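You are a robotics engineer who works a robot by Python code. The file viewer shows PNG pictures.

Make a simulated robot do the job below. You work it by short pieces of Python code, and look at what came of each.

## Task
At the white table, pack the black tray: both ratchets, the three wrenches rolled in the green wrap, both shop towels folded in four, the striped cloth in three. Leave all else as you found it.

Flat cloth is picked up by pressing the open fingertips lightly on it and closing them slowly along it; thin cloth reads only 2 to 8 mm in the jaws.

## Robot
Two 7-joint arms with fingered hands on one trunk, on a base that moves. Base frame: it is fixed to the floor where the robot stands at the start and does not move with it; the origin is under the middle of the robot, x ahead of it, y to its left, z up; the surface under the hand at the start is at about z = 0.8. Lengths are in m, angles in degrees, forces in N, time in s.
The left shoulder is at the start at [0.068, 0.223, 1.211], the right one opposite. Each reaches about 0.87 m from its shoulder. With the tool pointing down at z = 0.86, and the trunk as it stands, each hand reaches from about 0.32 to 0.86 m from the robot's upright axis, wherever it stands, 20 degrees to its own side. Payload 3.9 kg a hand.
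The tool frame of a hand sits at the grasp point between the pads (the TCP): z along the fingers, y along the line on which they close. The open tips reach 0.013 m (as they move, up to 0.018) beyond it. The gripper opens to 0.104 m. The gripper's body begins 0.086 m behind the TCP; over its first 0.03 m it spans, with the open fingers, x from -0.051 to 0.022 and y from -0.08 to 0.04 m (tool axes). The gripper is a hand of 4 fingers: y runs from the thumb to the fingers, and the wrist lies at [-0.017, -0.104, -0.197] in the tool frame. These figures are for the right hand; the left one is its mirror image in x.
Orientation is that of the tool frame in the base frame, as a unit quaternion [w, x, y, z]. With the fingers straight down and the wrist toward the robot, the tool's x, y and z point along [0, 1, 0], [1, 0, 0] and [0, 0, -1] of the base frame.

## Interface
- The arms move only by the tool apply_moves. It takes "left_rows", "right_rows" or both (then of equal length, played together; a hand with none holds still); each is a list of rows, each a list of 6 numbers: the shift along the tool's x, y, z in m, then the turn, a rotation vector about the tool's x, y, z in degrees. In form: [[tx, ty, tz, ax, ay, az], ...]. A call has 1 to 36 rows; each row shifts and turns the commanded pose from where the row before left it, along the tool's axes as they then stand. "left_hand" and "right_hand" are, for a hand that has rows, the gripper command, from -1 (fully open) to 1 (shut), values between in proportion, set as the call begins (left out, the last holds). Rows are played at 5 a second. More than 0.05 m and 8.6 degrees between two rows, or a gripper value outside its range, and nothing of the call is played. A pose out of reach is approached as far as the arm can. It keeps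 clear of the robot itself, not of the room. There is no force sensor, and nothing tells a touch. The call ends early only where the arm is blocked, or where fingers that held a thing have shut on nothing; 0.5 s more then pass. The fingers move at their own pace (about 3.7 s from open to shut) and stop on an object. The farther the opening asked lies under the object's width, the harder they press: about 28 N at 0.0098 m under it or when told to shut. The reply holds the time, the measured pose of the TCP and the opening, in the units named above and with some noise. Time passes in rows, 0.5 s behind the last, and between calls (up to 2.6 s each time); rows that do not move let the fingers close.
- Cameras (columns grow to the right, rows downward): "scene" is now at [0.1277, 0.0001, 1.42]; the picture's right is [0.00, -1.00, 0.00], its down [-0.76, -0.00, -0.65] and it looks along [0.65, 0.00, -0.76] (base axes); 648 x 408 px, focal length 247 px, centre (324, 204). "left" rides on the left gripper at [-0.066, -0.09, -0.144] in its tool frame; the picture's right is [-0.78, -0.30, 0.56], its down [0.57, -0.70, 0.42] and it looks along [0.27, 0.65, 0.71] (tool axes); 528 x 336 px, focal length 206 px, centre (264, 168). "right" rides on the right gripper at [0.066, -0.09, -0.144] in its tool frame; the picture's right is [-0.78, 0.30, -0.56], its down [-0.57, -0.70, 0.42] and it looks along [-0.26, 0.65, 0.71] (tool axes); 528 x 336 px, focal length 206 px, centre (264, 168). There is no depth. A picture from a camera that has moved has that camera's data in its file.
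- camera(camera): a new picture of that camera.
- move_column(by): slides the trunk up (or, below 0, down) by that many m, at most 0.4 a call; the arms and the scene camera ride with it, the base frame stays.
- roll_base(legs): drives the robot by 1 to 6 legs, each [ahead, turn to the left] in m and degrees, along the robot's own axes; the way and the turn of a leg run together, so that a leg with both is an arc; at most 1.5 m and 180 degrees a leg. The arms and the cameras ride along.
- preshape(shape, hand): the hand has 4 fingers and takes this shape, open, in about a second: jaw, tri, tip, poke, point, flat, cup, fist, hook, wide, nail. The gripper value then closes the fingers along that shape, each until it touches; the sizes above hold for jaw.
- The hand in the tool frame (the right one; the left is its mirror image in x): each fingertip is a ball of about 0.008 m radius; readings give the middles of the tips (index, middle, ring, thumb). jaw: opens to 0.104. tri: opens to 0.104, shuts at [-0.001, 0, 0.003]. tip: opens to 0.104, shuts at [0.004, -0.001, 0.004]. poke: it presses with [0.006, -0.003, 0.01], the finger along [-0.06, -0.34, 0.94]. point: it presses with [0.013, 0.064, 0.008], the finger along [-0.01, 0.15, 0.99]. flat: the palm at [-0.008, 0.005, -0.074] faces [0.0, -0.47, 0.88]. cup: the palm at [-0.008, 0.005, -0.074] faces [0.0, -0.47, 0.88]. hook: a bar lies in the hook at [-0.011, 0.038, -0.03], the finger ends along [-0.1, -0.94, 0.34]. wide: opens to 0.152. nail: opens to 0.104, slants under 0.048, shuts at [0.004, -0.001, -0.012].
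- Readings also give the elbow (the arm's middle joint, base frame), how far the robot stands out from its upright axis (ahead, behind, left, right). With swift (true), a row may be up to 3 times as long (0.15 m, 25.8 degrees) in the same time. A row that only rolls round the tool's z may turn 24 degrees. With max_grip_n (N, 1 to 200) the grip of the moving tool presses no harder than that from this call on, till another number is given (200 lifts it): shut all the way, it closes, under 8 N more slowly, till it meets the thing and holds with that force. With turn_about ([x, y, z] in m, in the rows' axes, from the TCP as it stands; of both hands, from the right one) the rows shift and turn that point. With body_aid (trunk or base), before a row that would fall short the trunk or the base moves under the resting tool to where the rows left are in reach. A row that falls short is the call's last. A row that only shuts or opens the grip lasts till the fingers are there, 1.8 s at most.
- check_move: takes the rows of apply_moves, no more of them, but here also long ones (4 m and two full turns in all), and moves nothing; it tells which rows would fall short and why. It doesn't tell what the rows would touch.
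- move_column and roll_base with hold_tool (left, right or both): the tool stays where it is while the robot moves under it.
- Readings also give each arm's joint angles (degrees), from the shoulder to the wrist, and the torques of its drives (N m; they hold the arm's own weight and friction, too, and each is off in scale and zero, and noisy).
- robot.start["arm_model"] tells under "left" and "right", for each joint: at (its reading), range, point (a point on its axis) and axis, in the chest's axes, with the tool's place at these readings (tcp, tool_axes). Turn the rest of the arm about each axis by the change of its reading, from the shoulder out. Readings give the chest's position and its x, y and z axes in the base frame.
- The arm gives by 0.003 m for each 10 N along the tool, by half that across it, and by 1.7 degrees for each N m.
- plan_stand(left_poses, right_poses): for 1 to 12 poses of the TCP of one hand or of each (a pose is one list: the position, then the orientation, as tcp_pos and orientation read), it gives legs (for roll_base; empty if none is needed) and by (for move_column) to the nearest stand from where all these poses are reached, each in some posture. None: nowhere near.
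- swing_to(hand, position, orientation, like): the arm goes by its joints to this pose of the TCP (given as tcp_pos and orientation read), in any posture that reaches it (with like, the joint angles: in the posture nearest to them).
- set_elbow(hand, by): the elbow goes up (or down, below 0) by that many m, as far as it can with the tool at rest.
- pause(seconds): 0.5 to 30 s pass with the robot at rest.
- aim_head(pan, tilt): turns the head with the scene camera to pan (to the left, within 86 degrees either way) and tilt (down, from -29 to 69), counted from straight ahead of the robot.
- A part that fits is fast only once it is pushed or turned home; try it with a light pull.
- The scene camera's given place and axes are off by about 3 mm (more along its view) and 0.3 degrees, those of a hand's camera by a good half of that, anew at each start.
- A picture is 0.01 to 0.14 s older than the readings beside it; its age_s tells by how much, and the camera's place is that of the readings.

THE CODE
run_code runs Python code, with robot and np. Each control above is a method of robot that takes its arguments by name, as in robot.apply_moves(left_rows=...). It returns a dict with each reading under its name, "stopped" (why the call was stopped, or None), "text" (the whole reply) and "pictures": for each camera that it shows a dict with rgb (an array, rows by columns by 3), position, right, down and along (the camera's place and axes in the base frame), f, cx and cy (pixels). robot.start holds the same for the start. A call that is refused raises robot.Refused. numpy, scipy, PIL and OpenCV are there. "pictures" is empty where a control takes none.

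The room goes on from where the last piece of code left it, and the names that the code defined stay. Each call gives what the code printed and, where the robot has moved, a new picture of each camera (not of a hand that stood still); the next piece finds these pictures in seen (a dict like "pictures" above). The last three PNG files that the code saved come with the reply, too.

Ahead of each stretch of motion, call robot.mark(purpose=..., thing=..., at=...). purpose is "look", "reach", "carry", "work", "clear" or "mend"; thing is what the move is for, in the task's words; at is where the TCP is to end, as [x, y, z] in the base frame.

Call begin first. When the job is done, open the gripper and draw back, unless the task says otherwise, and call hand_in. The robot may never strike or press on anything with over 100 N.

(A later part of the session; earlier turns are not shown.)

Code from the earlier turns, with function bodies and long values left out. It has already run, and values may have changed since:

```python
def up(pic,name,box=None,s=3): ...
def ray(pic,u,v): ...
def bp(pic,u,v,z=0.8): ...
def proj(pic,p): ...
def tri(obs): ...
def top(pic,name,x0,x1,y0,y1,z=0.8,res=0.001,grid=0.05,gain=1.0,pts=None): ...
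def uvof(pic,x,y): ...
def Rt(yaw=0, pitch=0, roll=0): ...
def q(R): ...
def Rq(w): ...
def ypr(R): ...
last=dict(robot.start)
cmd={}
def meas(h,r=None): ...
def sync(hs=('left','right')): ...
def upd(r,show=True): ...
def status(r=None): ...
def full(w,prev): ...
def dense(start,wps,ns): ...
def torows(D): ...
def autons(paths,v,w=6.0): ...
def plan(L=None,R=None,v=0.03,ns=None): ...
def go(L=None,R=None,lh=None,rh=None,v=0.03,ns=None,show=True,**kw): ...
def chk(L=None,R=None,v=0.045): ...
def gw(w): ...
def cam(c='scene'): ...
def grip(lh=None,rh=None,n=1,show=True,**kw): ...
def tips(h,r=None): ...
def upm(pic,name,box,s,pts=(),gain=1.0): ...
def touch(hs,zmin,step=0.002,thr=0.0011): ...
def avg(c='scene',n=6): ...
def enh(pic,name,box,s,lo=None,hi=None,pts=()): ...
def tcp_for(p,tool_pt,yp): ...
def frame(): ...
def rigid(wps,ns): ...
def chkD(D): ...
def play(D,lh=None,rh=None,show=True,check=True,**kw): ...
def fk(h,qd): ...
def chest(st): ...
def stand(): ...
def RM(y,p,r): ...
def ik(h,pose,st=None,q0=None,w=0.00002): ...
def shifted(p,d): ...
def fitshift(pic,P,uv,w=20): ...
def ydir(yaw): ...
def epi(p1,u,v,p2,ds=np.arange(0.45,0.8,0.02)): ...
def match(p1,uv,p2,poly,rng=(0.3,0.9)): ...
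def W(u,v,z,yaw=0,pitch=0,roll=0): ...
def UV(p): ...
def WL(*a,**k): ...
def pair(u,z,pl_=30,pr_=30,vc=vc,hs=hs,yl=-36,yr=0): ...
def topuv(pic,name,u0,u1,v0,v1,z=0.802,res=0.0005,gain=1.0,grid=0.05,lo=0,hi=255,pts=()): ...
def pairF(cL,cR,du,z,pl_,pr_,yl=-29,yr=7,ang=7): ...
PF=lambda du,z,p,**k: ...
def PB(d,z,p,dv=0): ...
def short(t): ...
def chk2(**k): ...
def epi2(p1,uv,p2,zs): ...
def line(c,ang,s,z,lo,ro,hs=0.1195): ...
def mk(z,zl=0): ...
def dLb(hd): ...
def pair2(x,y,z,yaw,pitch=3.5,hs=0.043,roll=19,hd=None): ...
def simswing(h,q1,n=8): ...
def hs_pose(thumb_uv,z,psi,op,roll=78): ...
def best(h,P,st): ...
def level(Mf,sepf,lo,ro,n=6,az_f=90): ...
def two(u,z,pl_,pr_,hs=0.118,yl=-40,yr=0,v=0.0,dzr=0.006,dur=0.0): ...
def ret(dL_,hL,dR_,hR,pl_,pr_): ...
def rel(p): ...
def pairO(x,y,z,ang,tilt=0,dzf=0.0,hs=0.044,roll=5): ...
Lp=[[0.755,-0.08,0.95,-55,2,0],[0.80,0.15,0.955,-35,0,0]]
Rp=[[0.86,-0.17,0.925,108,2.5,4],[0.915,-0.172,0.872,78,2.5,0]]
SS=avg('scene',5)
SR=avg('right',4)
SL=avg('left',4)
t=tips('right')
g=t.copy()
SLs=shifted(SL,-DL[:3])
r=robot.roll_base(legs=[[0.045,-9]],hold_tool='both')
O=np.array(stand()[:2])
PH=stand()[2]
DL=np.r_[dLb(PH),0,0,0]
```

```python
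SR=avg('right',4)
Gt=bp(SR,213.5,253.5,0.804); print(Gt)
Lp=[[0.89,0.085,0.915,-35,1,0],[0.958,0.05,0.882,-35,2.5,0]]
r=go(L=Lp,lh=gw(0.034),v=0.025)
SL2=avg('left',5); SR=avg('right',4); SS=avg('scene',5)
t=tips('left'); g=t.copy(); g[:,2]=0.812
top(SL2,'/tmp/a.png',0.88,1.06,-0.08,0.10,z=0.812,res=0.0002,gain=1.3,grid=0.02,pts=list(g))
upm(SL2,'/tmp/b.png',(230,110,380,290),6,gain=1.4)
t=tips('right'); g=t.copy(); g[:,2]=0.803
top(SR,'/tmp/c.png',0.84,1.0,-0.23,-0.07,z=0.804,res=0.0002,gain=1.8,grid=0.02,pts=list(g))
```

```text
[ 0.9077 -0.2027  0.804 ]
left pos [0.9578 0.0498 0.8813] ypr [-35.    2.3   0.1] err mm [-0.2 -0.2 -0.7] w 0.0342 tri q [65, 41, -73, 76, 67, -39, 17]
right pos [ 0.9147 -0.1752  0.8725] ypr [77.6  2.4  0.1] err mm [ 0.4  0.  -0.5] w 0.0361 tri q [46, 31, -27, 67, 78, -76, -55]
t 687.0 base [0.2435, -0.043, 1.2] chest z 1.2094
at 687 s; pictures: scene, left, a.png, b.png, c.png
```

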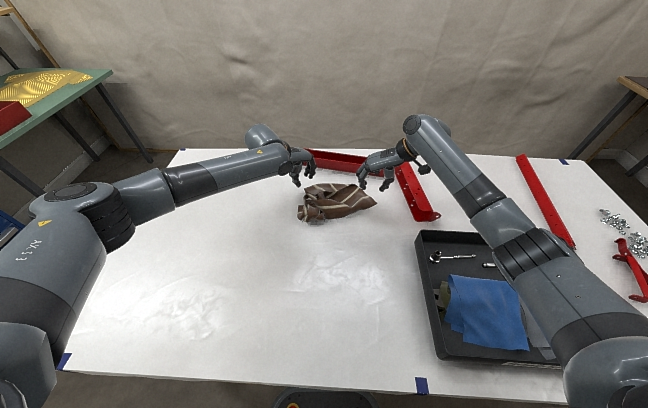

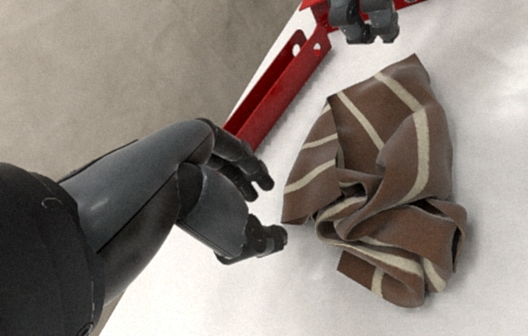

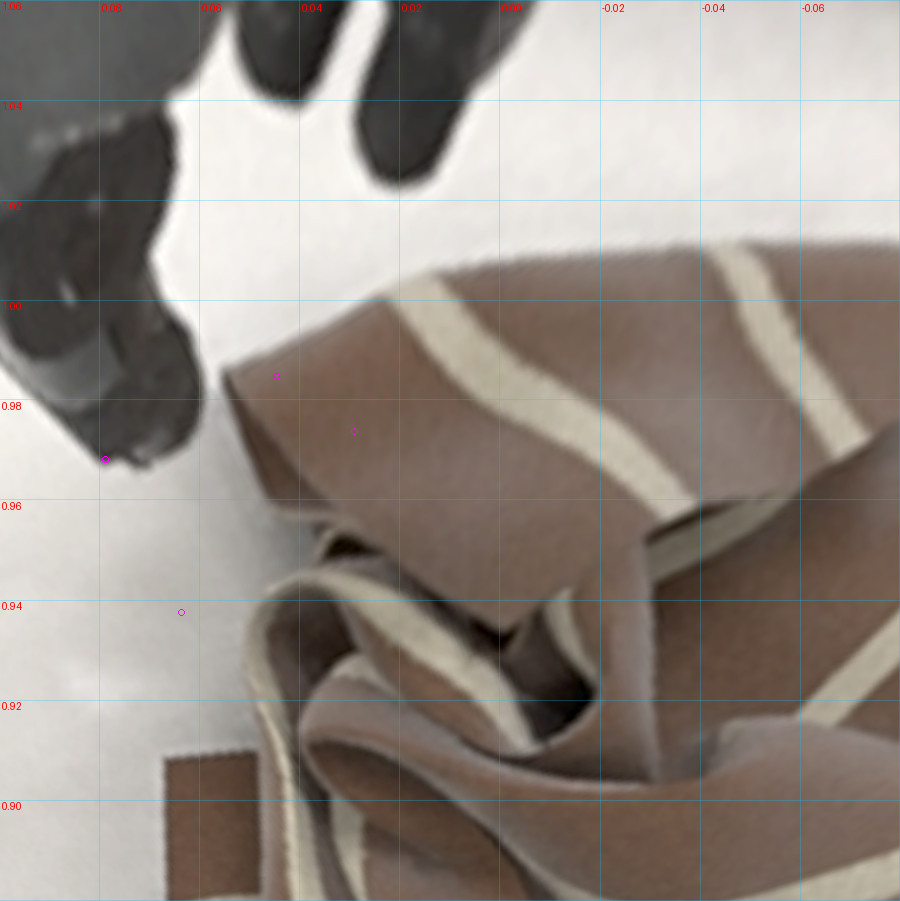

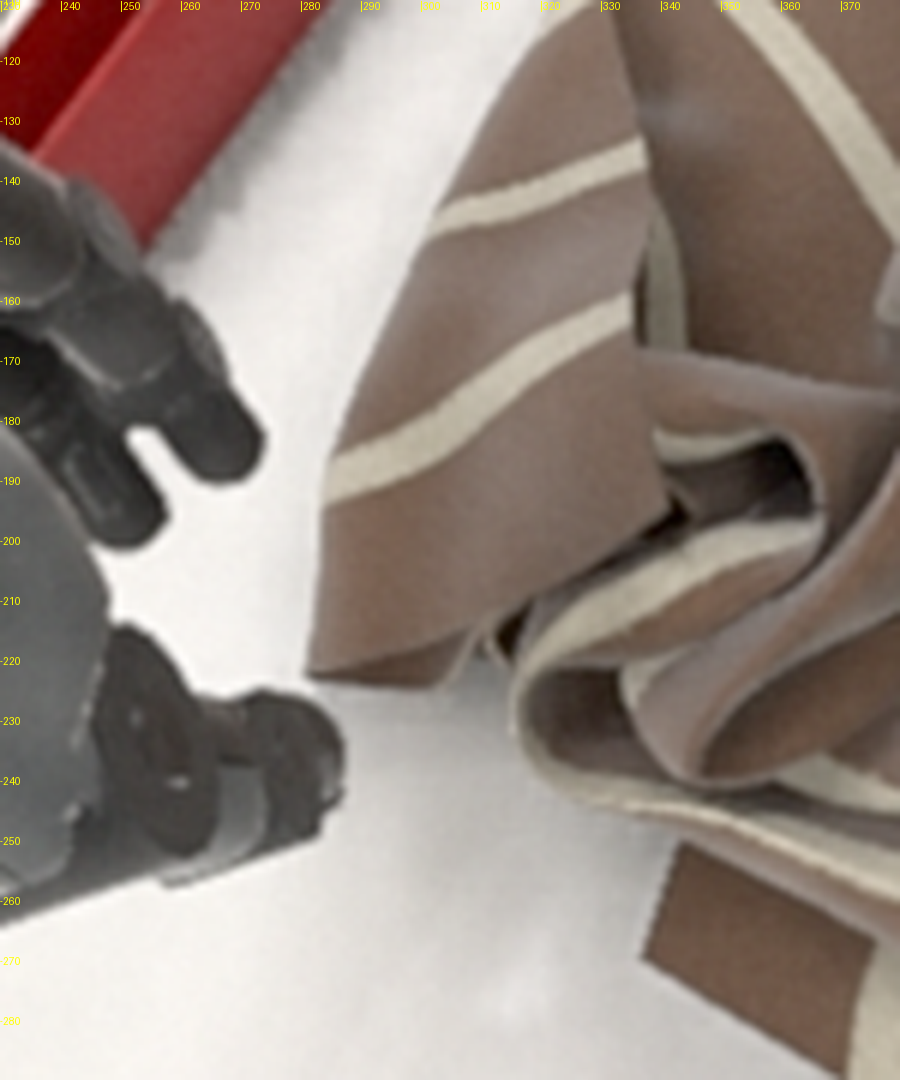

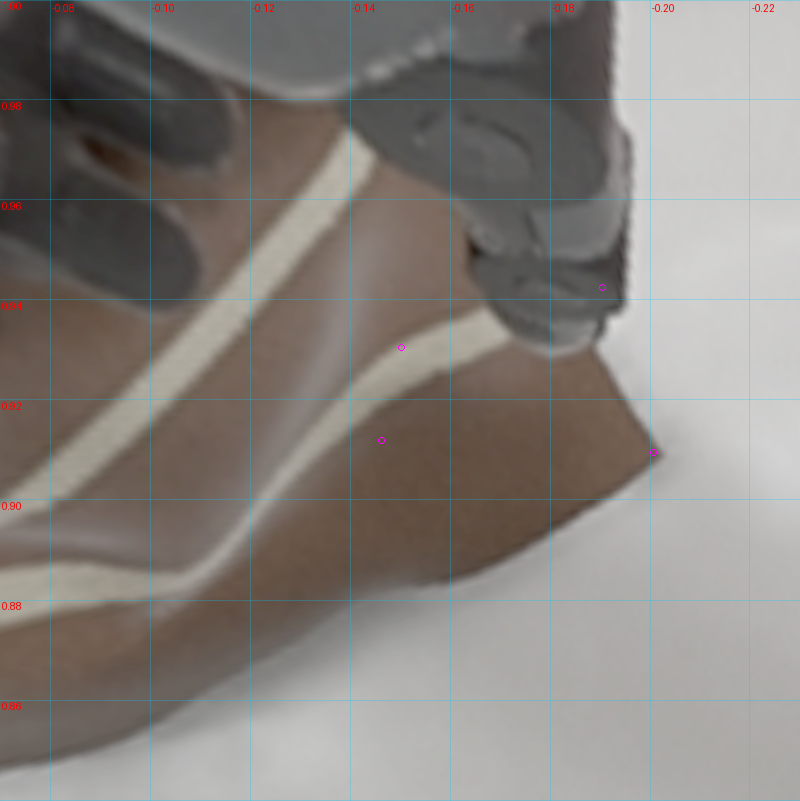

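```python
robot.mark(purpose='reach',thing='striped cloth, free corner',at=[0.916,-0.161,0.811])
Rp=[[0.916,-0.162,0.845,79,2.5,0],[0.916,-0.161,0.815,79,2.5,0]]
r=go(R=Rp,ns=[2,3],show=False)
touch(['right'],0.802,thr=0.0018)
SR=avg('right',4); SL3=avg('left',3)
print(np.round(tips('right'),4))
upm(SR,'/tmp/a.png',(170,130,330,290),6,gain=2.0)
upm(SL3,'/tmp/b.png',(320,10,460,130),7,gain=1.4)
```

```text
right cmd z 0.8130 err -0.8 mm
right cmd z 0.8110 err -0.2 mm
right cmd z 0.8090 err 1.3 mm
right cmd z 0.8070 err 3.0 mm
[[ 0.9124 -0.132   0.8065]
 [ 0.9312 -0.1356  0.8069]
 [ 0.944  -0.1752  0.863 ]
 [ 0.9112 -0.1864  0.8068]]
at 691 s; pictures: scene, right, a.png, b.png
```

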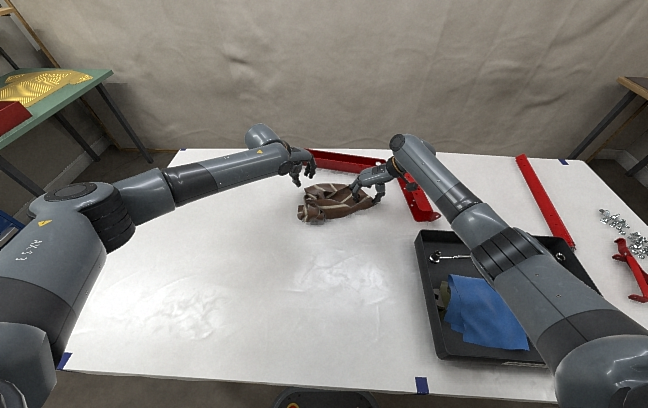

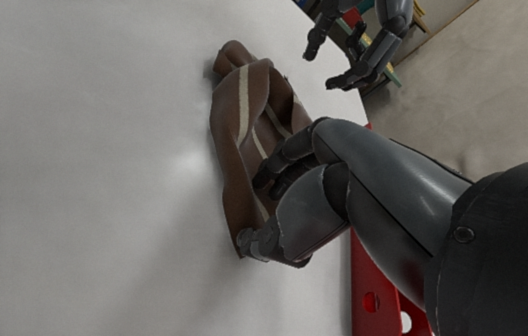

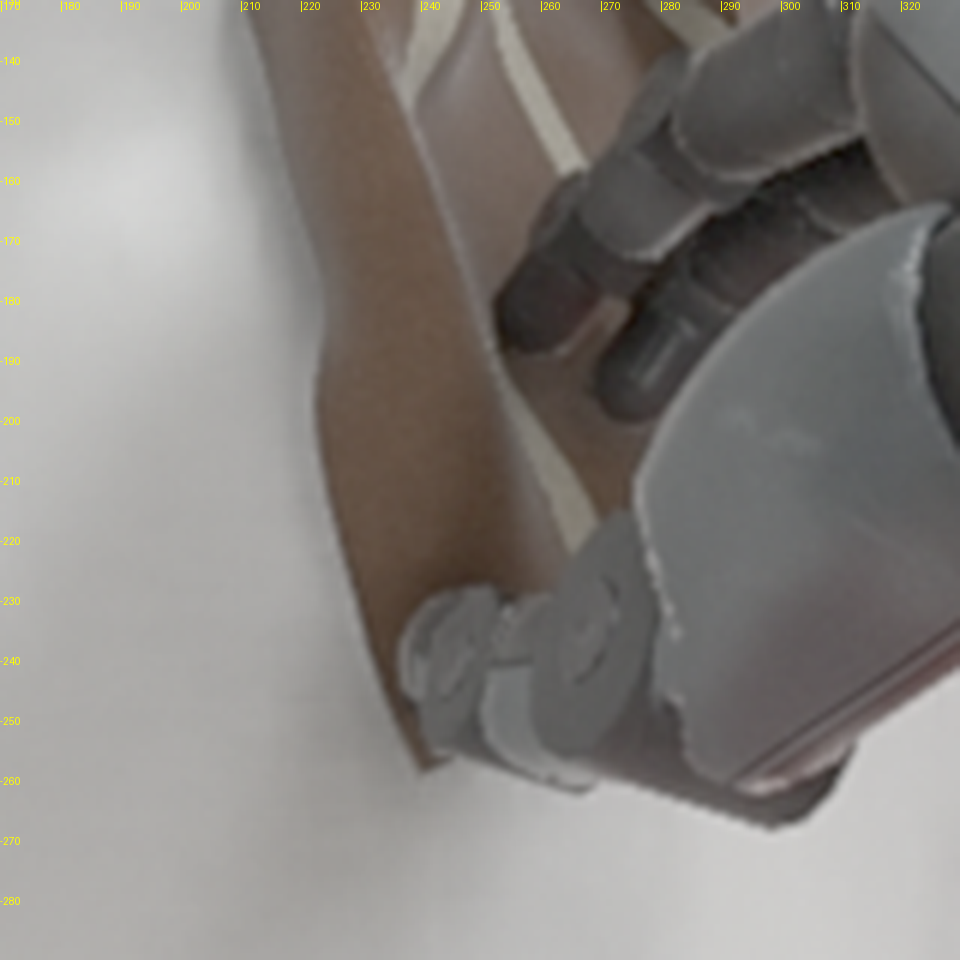

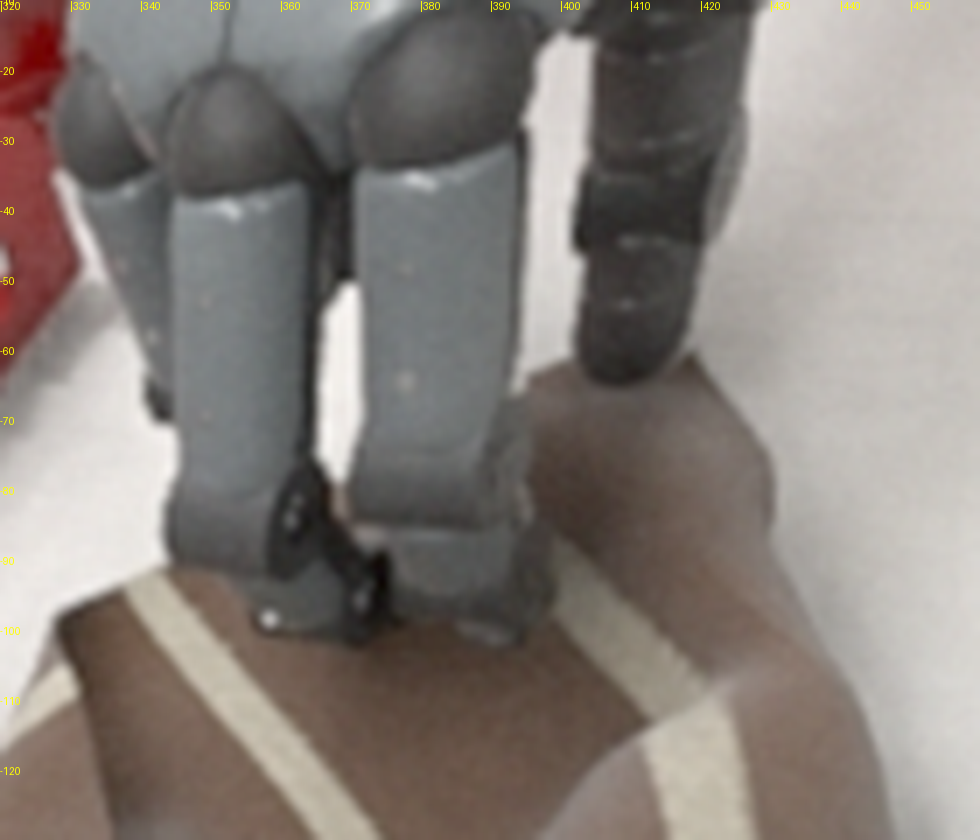

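```python
robot.mark(purpose='work',thing='pinch the corner of the striped cloth',at=[0.916,-0.161,0.81])
c=cmd['right'].copy(); c[2]+=0.0005; a=c.copy(); a[2]+=0.002
r=go(R=[list(c)],ns=[3],rh=gw(0.018),show=False)
r=go(R=[list(c),list(a)],ns=[2,2],rh=1.0,show=False)
ft=np.array(last['right_fingertips']); print(ft[0,1]-ft[3,1])
robot.mark(purpose='carry',thing='striped cloth, lift by its corner',at=[0.91,-0.165,0.86])
a=cmd['right'].copy(); a[2]=0.86; a[0]-=0.005; a[1]-=0.004
r=go(R=[list(a)],ns=[5])
ft=np.array(last['right_fingertips']); print(ft[0,1]-ft[3,1])
SR=avg('right',4); SL3=avg('left',3)
upm(SR,'/tmp/a.png',(170,130,330,290),6,gain=2.0)
upm(SL3,'/tmp/b.png',(260,0,480,260),4,gain=1.4)
```

```text
0.0174
left pos [0.9582 0.0498 0.8821] ypr [-35.    2.3   0.1] err mm [ 0.2 -0.2  0.1] w 0.0342 tri q [65, 41, -73, 76, 67, -39, 17]
right pos [ 0.9112 -0.1648  0.86  ] ypr [78.9  2.4  0.1] err mm [0.2 0.2 0. ] w 0.0 tri q [46, 30, -27, 66, 77, -76, -57]
t 695.9 base [0.2435, -0.043, 1.3] chest z 1.2093
0.0174
at 696 s; pictures: scene, right, a.png, b.png
```

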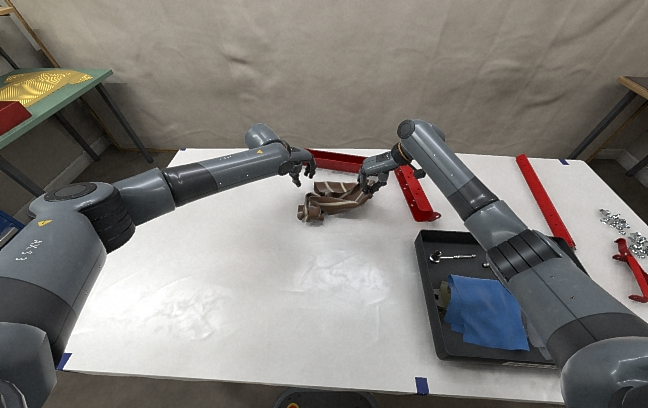

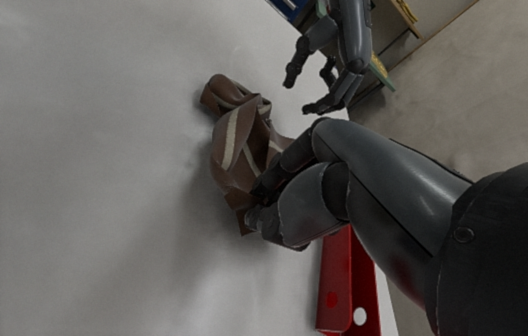

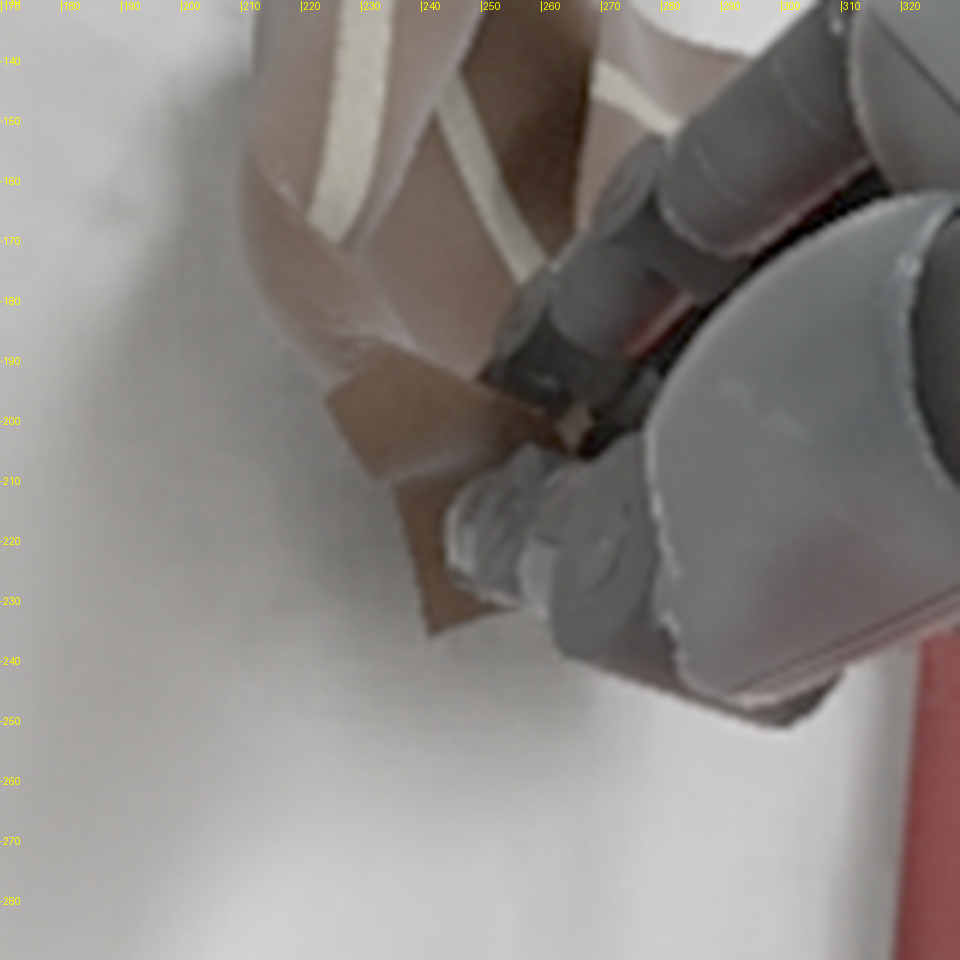

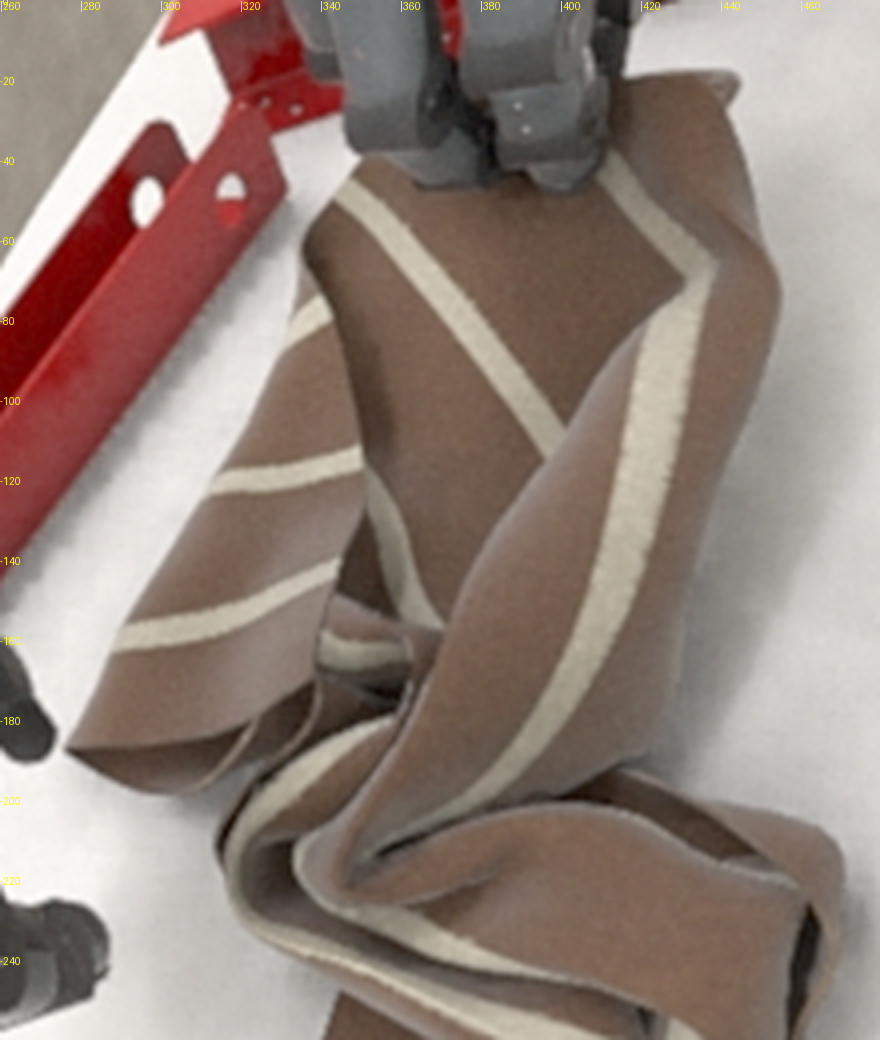

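```python
Rp=[[0.89,-0.14,1.0,70,10,0],[0.84,-0.11,1.16,55,25,0],W(0.54,-0.05,1.25,40,35,0)]
Lp=[[0.90,0.12,0.93,-25,3,-15],[0.81,0.16,0.98,-8,4,-40],WL(0.50,0.19,1.0,5,5,-62)]
print(chk2(L=Lp,R=Rp))
robot.mark(purpose='carry',thing='striped cloth, hang it by its corner',at=[float(x) for x in Rp[-1][:3]])
r=go(L=Lp,R=Rp,lh=gw(0.044),v=0.025)
print(last['left_elbow'],last['right_elbow'])
```

```text
every row is in reach
left pos [0.7496 0.1596 1.008 ] ypr [  6.3   4.9 -62. ] err mm [ 0.2 -0.   0. ] w 0.0442 tri q [3, 95, -25, 132, 106, 1, 40]
right pos [ 0.7845 -0.0817  1.2496] ypr [41.1 34.8  0.3] err mm [ 0.1 -0.  -0.4] w 0.0 tri q [41, 38, -11, 135, 49, -76, 25]
t 700.4 base [0.2435, -0.043, 1.2] chest z 1.2098
[0.3339, 0.4741, 1.2219] [0.54, -0.4031, 1.068]
at 701 s; pictures: scene, right, left
```

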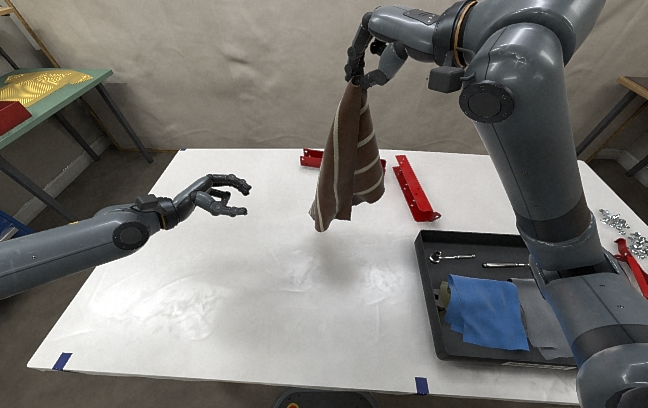

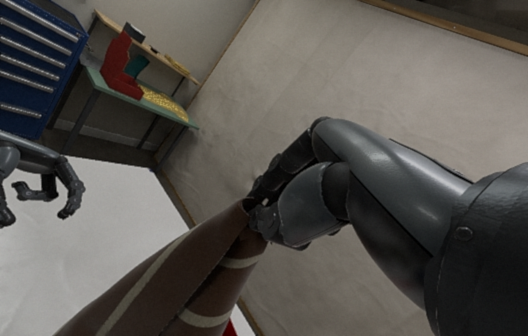

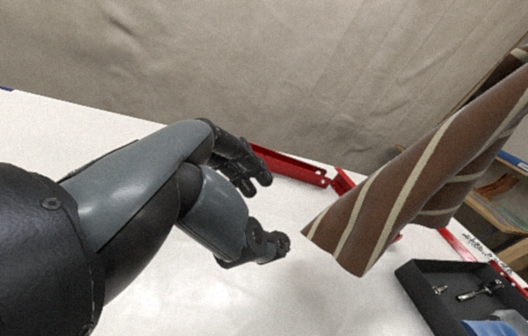

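```python
CS=avg('scene',3); CL=avg('left',3); CR=avg('right',3)
upm(CS,'/tmp/a.png',(290,60,420,260),5,gain=1.5)
upm(CL,'/tmp/b.png',(268,60,528,320),4,gain=1.4)
upm(CR,'/tmp/c.png',(60,170,290,336),4.5,gain=2.0)
```

```text
at 705 s; pictures: a.png, b.png, c.png
```

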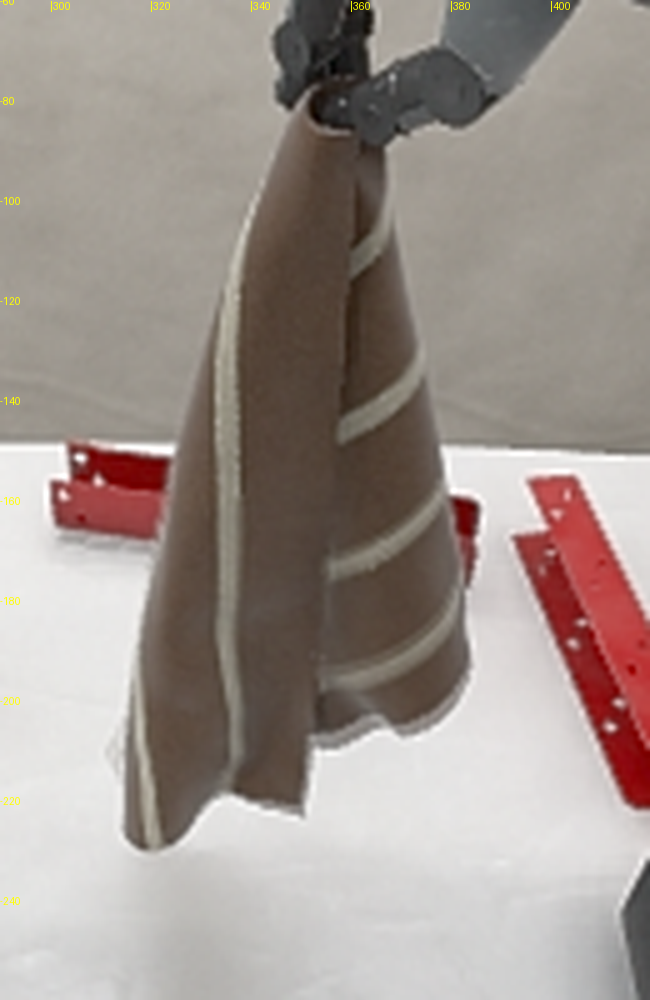

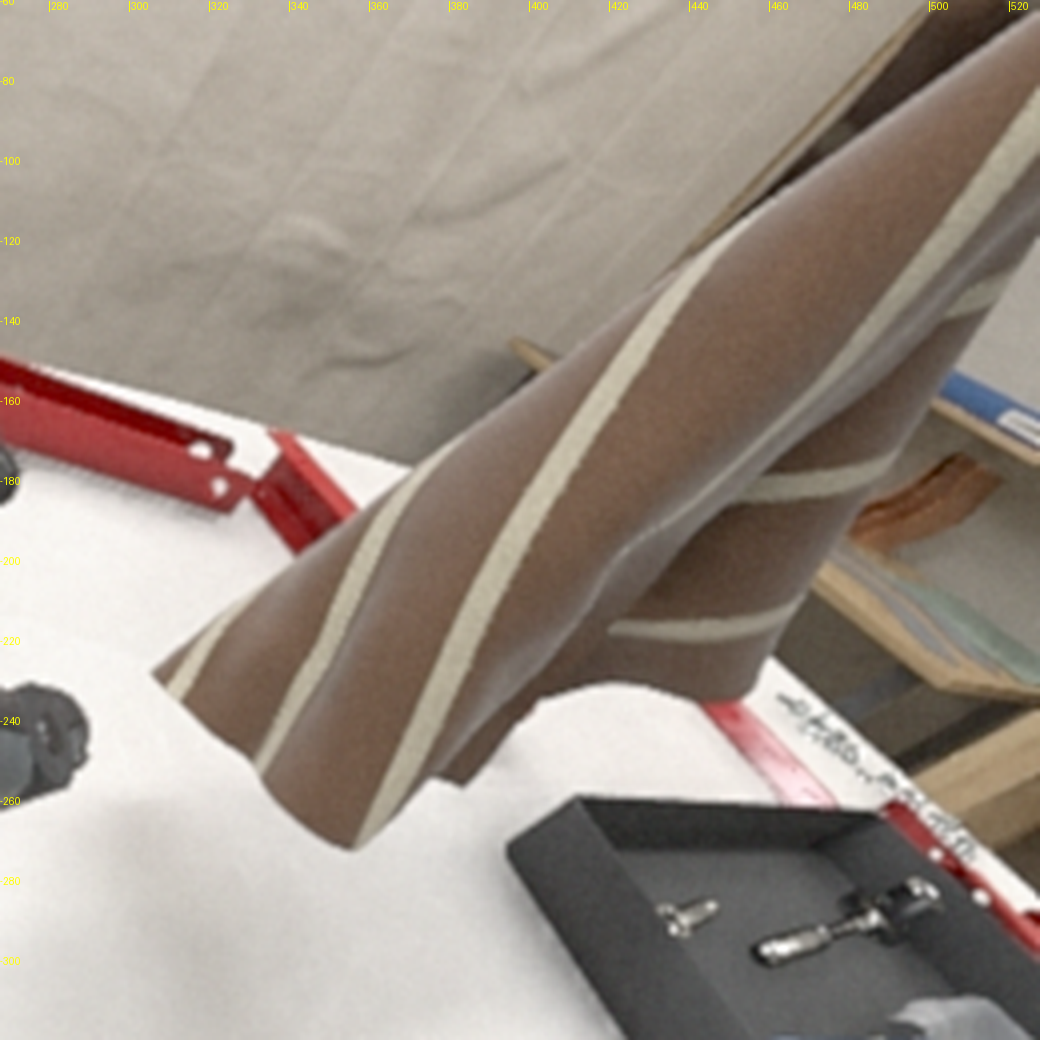

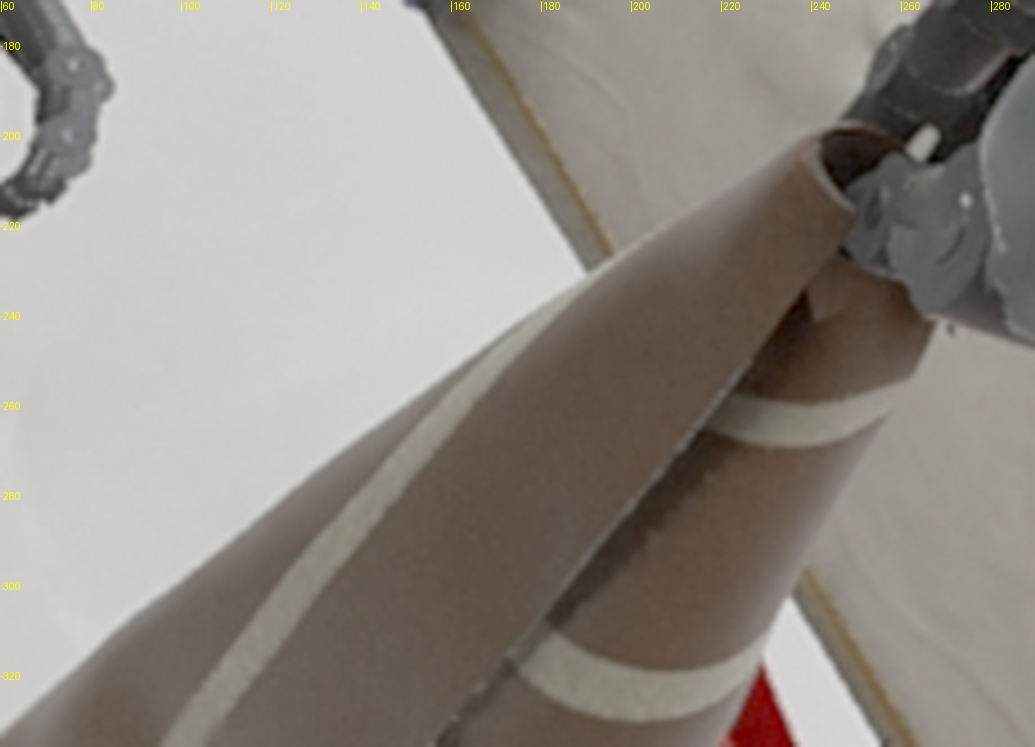

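```python
CS=avg('scene',4); CL=avg('left',4); CLs=shifted(CL,-DL[:3])
enh(CS,'/tmp/a.png',(305,160,390,240),11,lo=20,hi=200)
enh(CL,'/tmp/b.png',(295,170,470,290),6,lo=20,hi=220)
for n,a,b in [('K',(350.5,221.5),(384,256)),('stripe1 end',(336.5,217.5),(376,253)),('stripe2 end',(320.5,229.5),(357,272))]:
    p_,e_=tri([(CS,*a),(CLs,*b)]); print(n,np.round(UV(p_),3),e_)
print(UV(meas('right')))
```

```text
K [ 0.5   -0.061  0.917] [array([-0.1,  0.9]), array([-0.1, -1.6])]
stripe1 end [ 0.499 -0.025  0.932] [array([-0.2,  1.6]), array([-0.1, -2.8])]
stripe2 end [0.48  0.015 0.912] [array([-0.1,  0.4]), array([-0. , -0.8])]
[ 0.5401 -0.05    1.2496]
at 705 s; pictures: a.png, b.png
```

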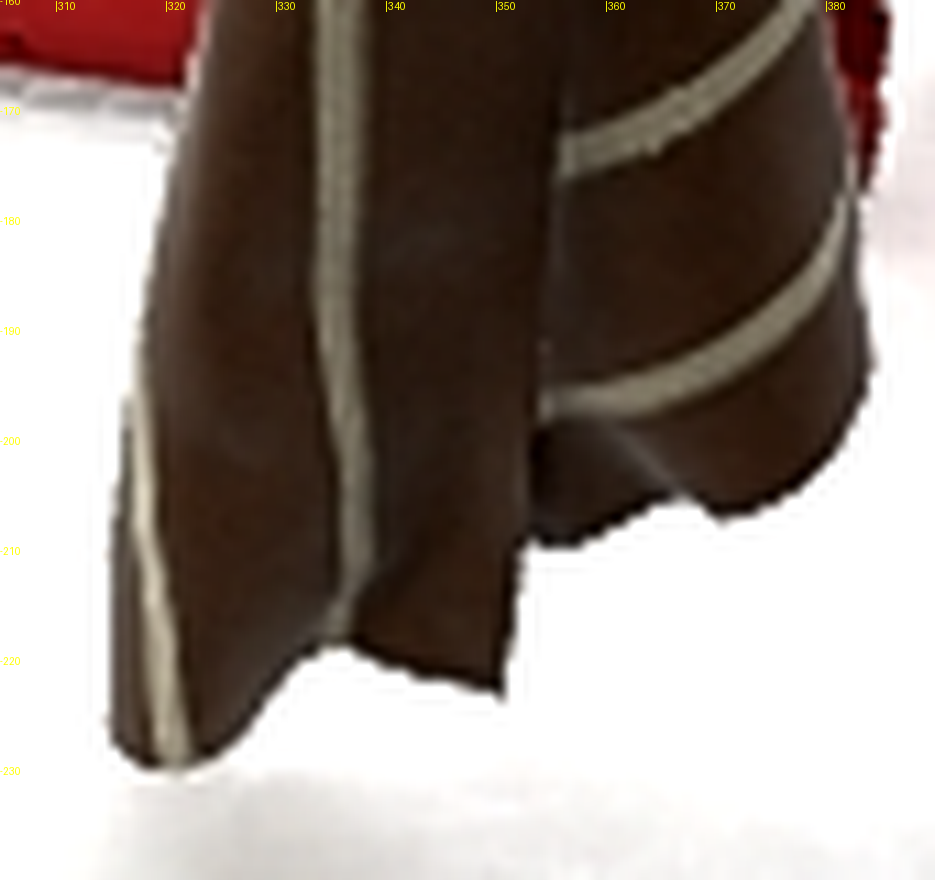

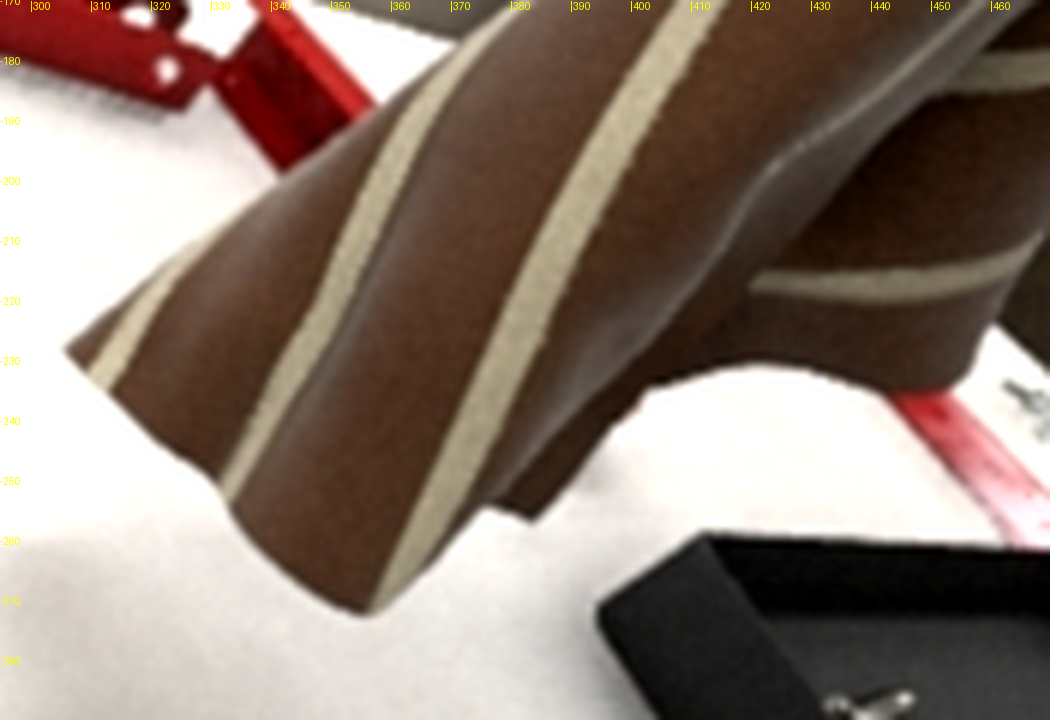

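```python
for u,v,yaw,pit in [(0.58,-0.10,-40,30),(0.60,-0.10,-50,25),(0.60,-0.10,-55,15),(0.60,-0.14,-55,25),(0.62,-0.12,-60,20)]:
    P=W(u,v,1.29,yaw,pit,0); print((u,v,yaw,pit),chk2(R=[P])[:60],ik('right',P,q0=[70,55,-60,120,20,-100,90]))
for u,v,ps in [(0.57,-0.06,55),(0.57,-0.06,65),(0.58,-0.10,55),(0.58,-0.10,65)]:
    print((u,v,ps),ik('left',WL(u,v,0.985,ps,0,-68),q0=[25,10,-55,95,-42,-80,150]))
```

```text
(0.58, -0.1, -40, 30) every row is in reach ([114, 54, -84, 114, 59, -115, 110], 0.0, [0.57, -0.36, 1.38])
(0.6, -0.1, -50, 25) every row is in reach ([120, 48, -90, 102, 69, -115, 114], 0.0, [0.57, -0.33, 1.4])
(0.6, -0.1, -55, 15) every row is in reach ([121, 46, -88, 94, 79, -115, 115], 0.0, [0.57, -0.32, 1.41])
(0.6, -0.14, -55, 25) every row is in reach ([122, 52, -94, 103, 71, -115, 116], 0.0, [0.55, -0.34, 1.41])
(0.62, -0.12, -60, 20) every row is in reach ([123, 44, -95, 90, 77, -115, 116], 0.0, [0.57, -0.31, 1.41])
(0.57, -0.06, 55) ([23, 13, -57, 102, -42, -76, 149], 0.0, [0.44, 0.21, 0.95])
(0.57, -0.06, 65) ([25, 6, -58, 95, -47, -86, 153], 0.0, [0.45, 0.18, 0.95])
(0.58, -0.1, 55) ([27, 6, -58, 94, -42, -77, 151], 0.0, [0.46, 0.18, 0.96])
(0.58, -0.1, 65) ([29, 0, -58, 87, -47, -86, 155], 0.0, [0.46, 0.15, 0.96])
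at 705 s; pictures: scene
```

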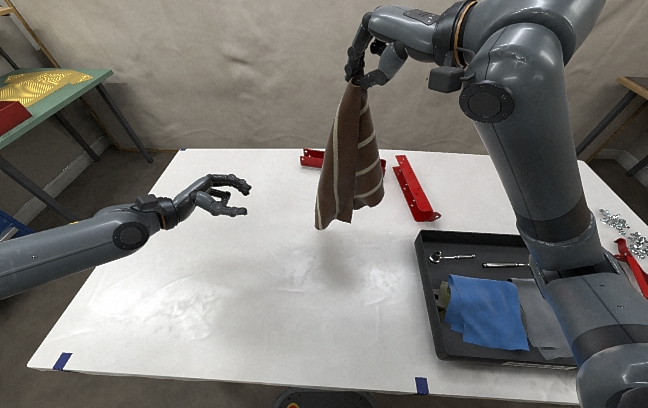

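```python
Rp=[W(0.58,-0.08,1.28,-36,28,0)]
print(chk2(R=Rp))
robot.mark(purpose='work',thing='striped cloth, turn its free corner to the left hand',at=[float(x) for x in Rp[-1][:3]])
r=go(R=Rp,ns=[15])
```

```text
every row is in reach
left pos [0.7497 0.1596 1.0075] ypr [  6.3   5.  -62. ] err mm [ 0.3 -0.  -0.5] w 0.0442 tri q [3, 95, -25, 132, 106, 1, 40]
right pos [ 0.8258 -0.1107  1.2792] ypr [-34.5  27.9  -0.1] err mm [ 0.8  0.1 -0.8] w 0.0 tri q [109, 53, -79, 115, 56, -115, 108]
t 708.9 base [0.2435, -0.043, 1.2] chest z 1.2089
at 709 s; pictures: scene, right
```

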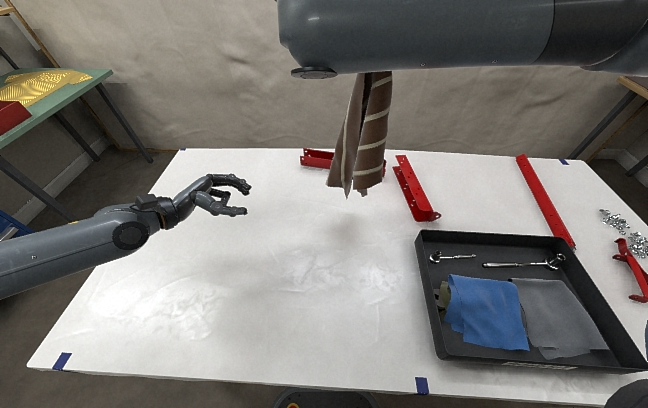

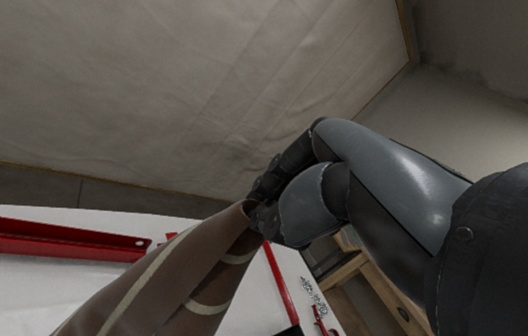

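```python
CS=avg('scene',4); CL=avg('left',4); CR=avg('right',3); CLs=shifted(CL,-DL[:3])
upm(CS,'/tmp/a.png',(300,120,420,240),8,gain=1.5)
upm(CL,'/tmp/b.png',(290,90,528,300),4.3,gain=1.4)
upm(CR,'/tmp/c.png',(20,170,290,336),3.8,gain=2.0)
```

```text
at 710 s; pictures: a.png, b.png, c.png
```

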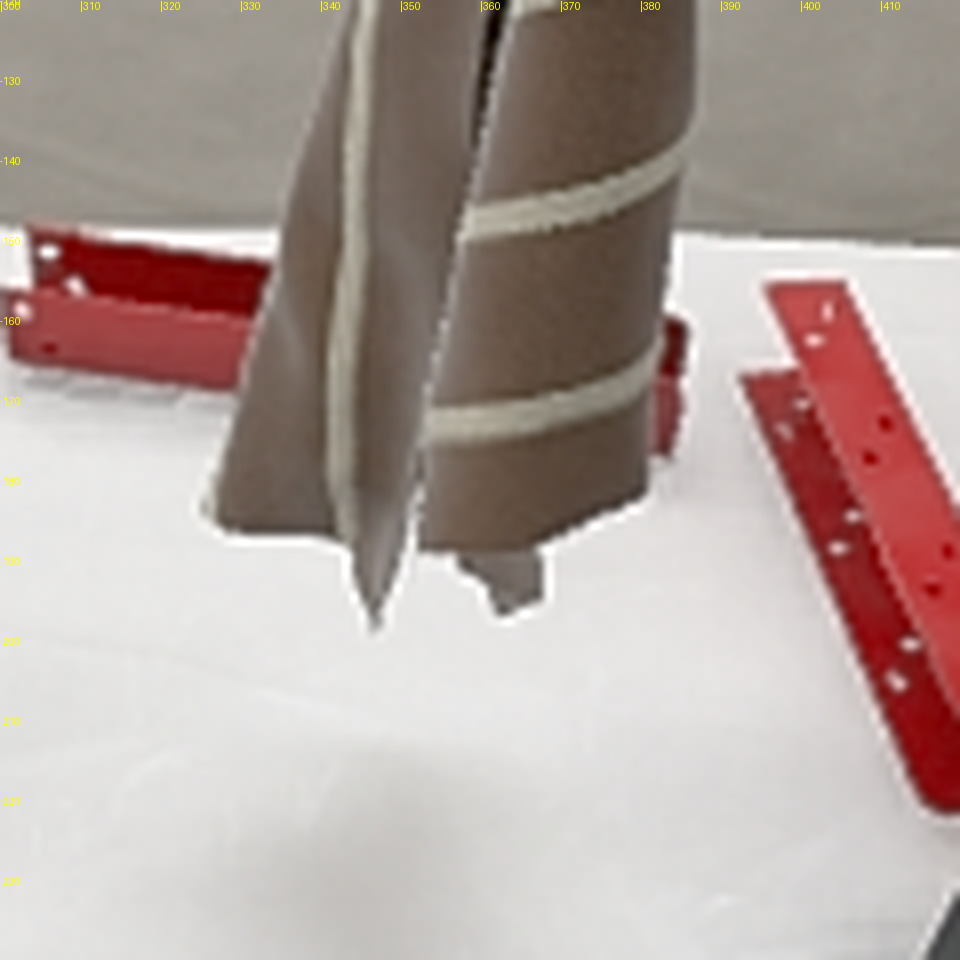

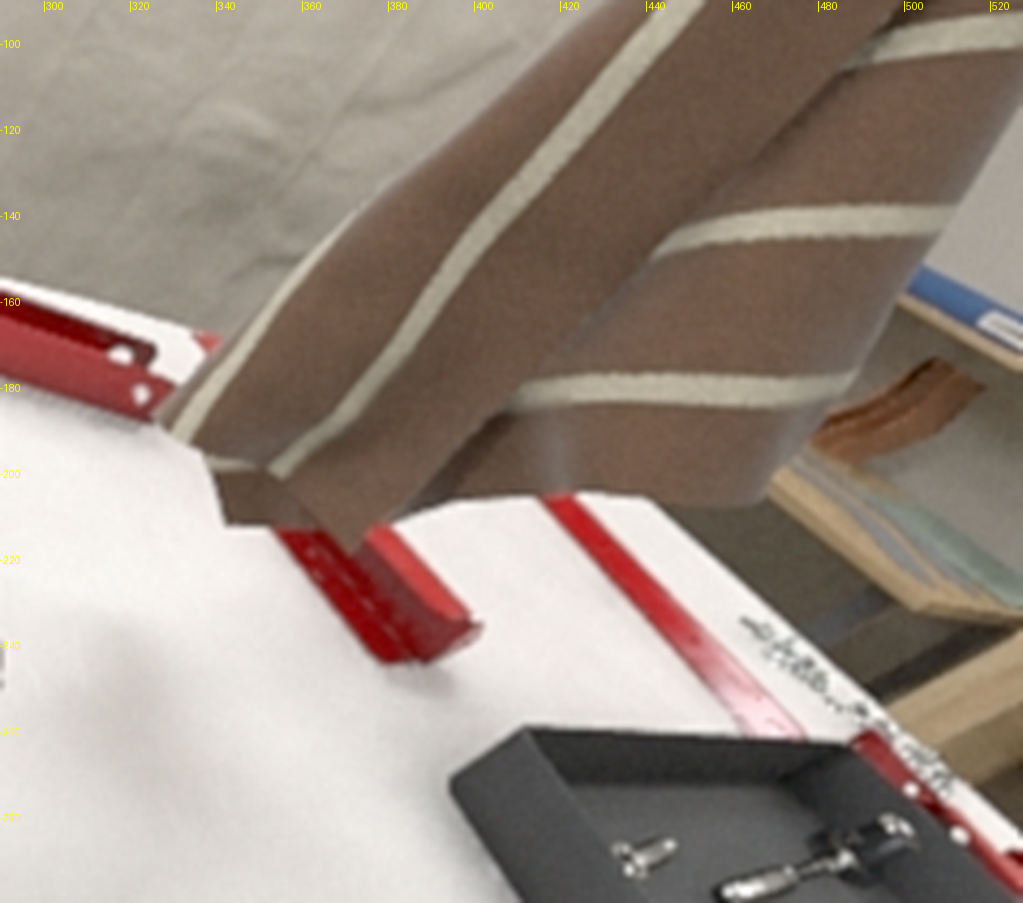

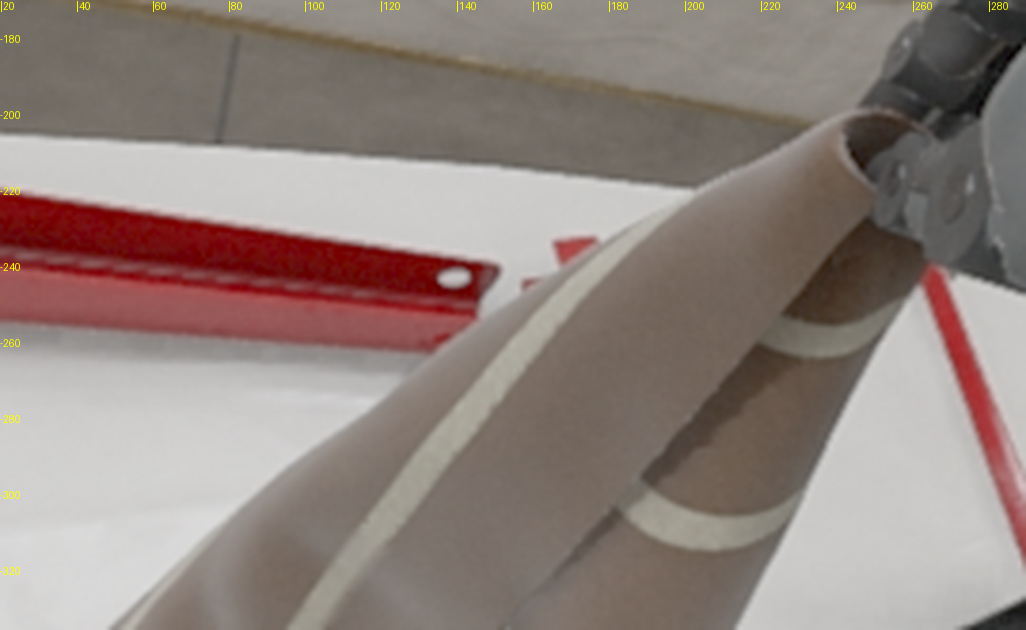

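```python
for n,a,b in [('K',(346.7,199),(372,218.5)),('stripe1 end',(343,187.5),(354,200)),('stripe2 end',(326,185),(332,191.5))]:
    p_,e_=tri([(CS,*a),(CLs,*b)]); print(n,np.round(UV(p_),3),e_)
edgeL=[(372,218.5),(381,210),(395,196),(410,183),(440,151),(485,107),(497,92)]
for uv in [(349.5,191),(351.5,182),(354,168),(357.5,150),(359.5,130)]:
    p_,e_=match(CS,uv,CLs,edgeL); print('edge',uv,np.round(UV(p_),3),e_)
lowL=[(381,211),(395,206),(410,204.5),(440,205),(455,207),(469,205),(480,190)]
for uv in [(352.5,188.5),(360,188.5),(368,187.5),(375,184),(380.5,181.5)]:
    p_,e_=match(CS,uv,CLs,lowL); print('lobe',uv,np.round(UV(p_),3),e_)
print(UV(meas('right')))
```

```text
K [ 0.55  -0.052  0.946] [array([0. , 0.7]), array([-0.1, -1. ])]
stripe1 end [ 0.593 -0.045  0.944] [array([0.1, 0.6]), array([-0.1, -0.9])]
stripe2 end [0.605 0.001 0.944] [array([ 0. , -0.2]), array([-0. ,  0.2])]
edge (349.5, 191) [ 0.551 -0.057  0.977] 0.3
edge (351.5, 182) [ 0.551 -0.059  1.007] 0.3
edge (354, 168) [ 0.553 -0.061  1.05 ] 0.2
edge (357.5, 150) [ 0.556 -0.065  1.097] 0.4
edge (359.5, 130) [ 0.556 -0.064  1.145] 0.2
lobe (352.5, 188.5) [ 0.483 -0.053  1.056] 0.1
lobe (360, 188.5) [ 0.487 -0.069  1.052] 0.3
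lobe (368, 187.5) [ 0.492 -0.086  1.049] 0.4
lobe (375, 184) [ 0.498 -0.101  1.054] 0.3
lobe (380.5, 181.5) [ 0.503 -0.112  1.057] 0.1
[ 0.5808 -0.0799  1.2792]
at 710 s; pictures: none, as the robot has not moved
```

```python
psi,rol=68,-68
Ppre=WL(0.485,-0.005,0.985,psi,0,rol)
s=ik('left',Ppre,q0=[15,15,-55,108,-48,-85,145]); print(s); simswing('left',s[0],6)
qq=Rt(*Ppre[3:]).as_quat(); quat=[float(qq[3]),float(qq[0]),float(qq[1]),float(qq[2])]
```

```text
([11, 13, -62, 113, -56, -91, 150], 0.0, [0.38, 0.22, 0.93])
[0.509 0.186 1.007] z-axis [ 0.13 -0.87 -0.47] cam [0.4  0.27 1.13] wrist [0.38 0.36 1.08] elbow [0.1  0.51 1.22]
[0.489 0.153 0.926] z-axis [-0.05 -0.84 -0.55] cam [0.42 0.24 1.07] wrist [0.4  0.33 1.03] elbow [0.11 0.5  1.14]
[0.485 0.118 0.856] z-axis [-0.06 -0.74 -0.67] cam [0.43 0.17 1.02] wrist [0.4  0.26 1.  ] elbow [0.12 0.47 1.06]
[0.5   0.077 0.83 ] z-axis [ 0.12 -0.64 -0.76] cam [0.43 0.09 1.  ] wrist [0.38 0.17 0.99] elbow [0.13 0.41 1.  ]
[0.516 0.031 0.875] z-axis [ 0.47 -0.51 -0.72] cam [0.42 0.01 1.03] wrist [0.34 0.07 1.01] elbow [0.14 0.34 0.95]
[ 0.494 -0.006  0.991] z-axis [ 0.86 -0.34 -0.38] cam [ 0.36 -0.05  1.11] wrist [ 0.28 -0.03  1.05] elbow [0.14 0.26 0.93]
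at 710 s; pictures: none, as the robot has not moved
```

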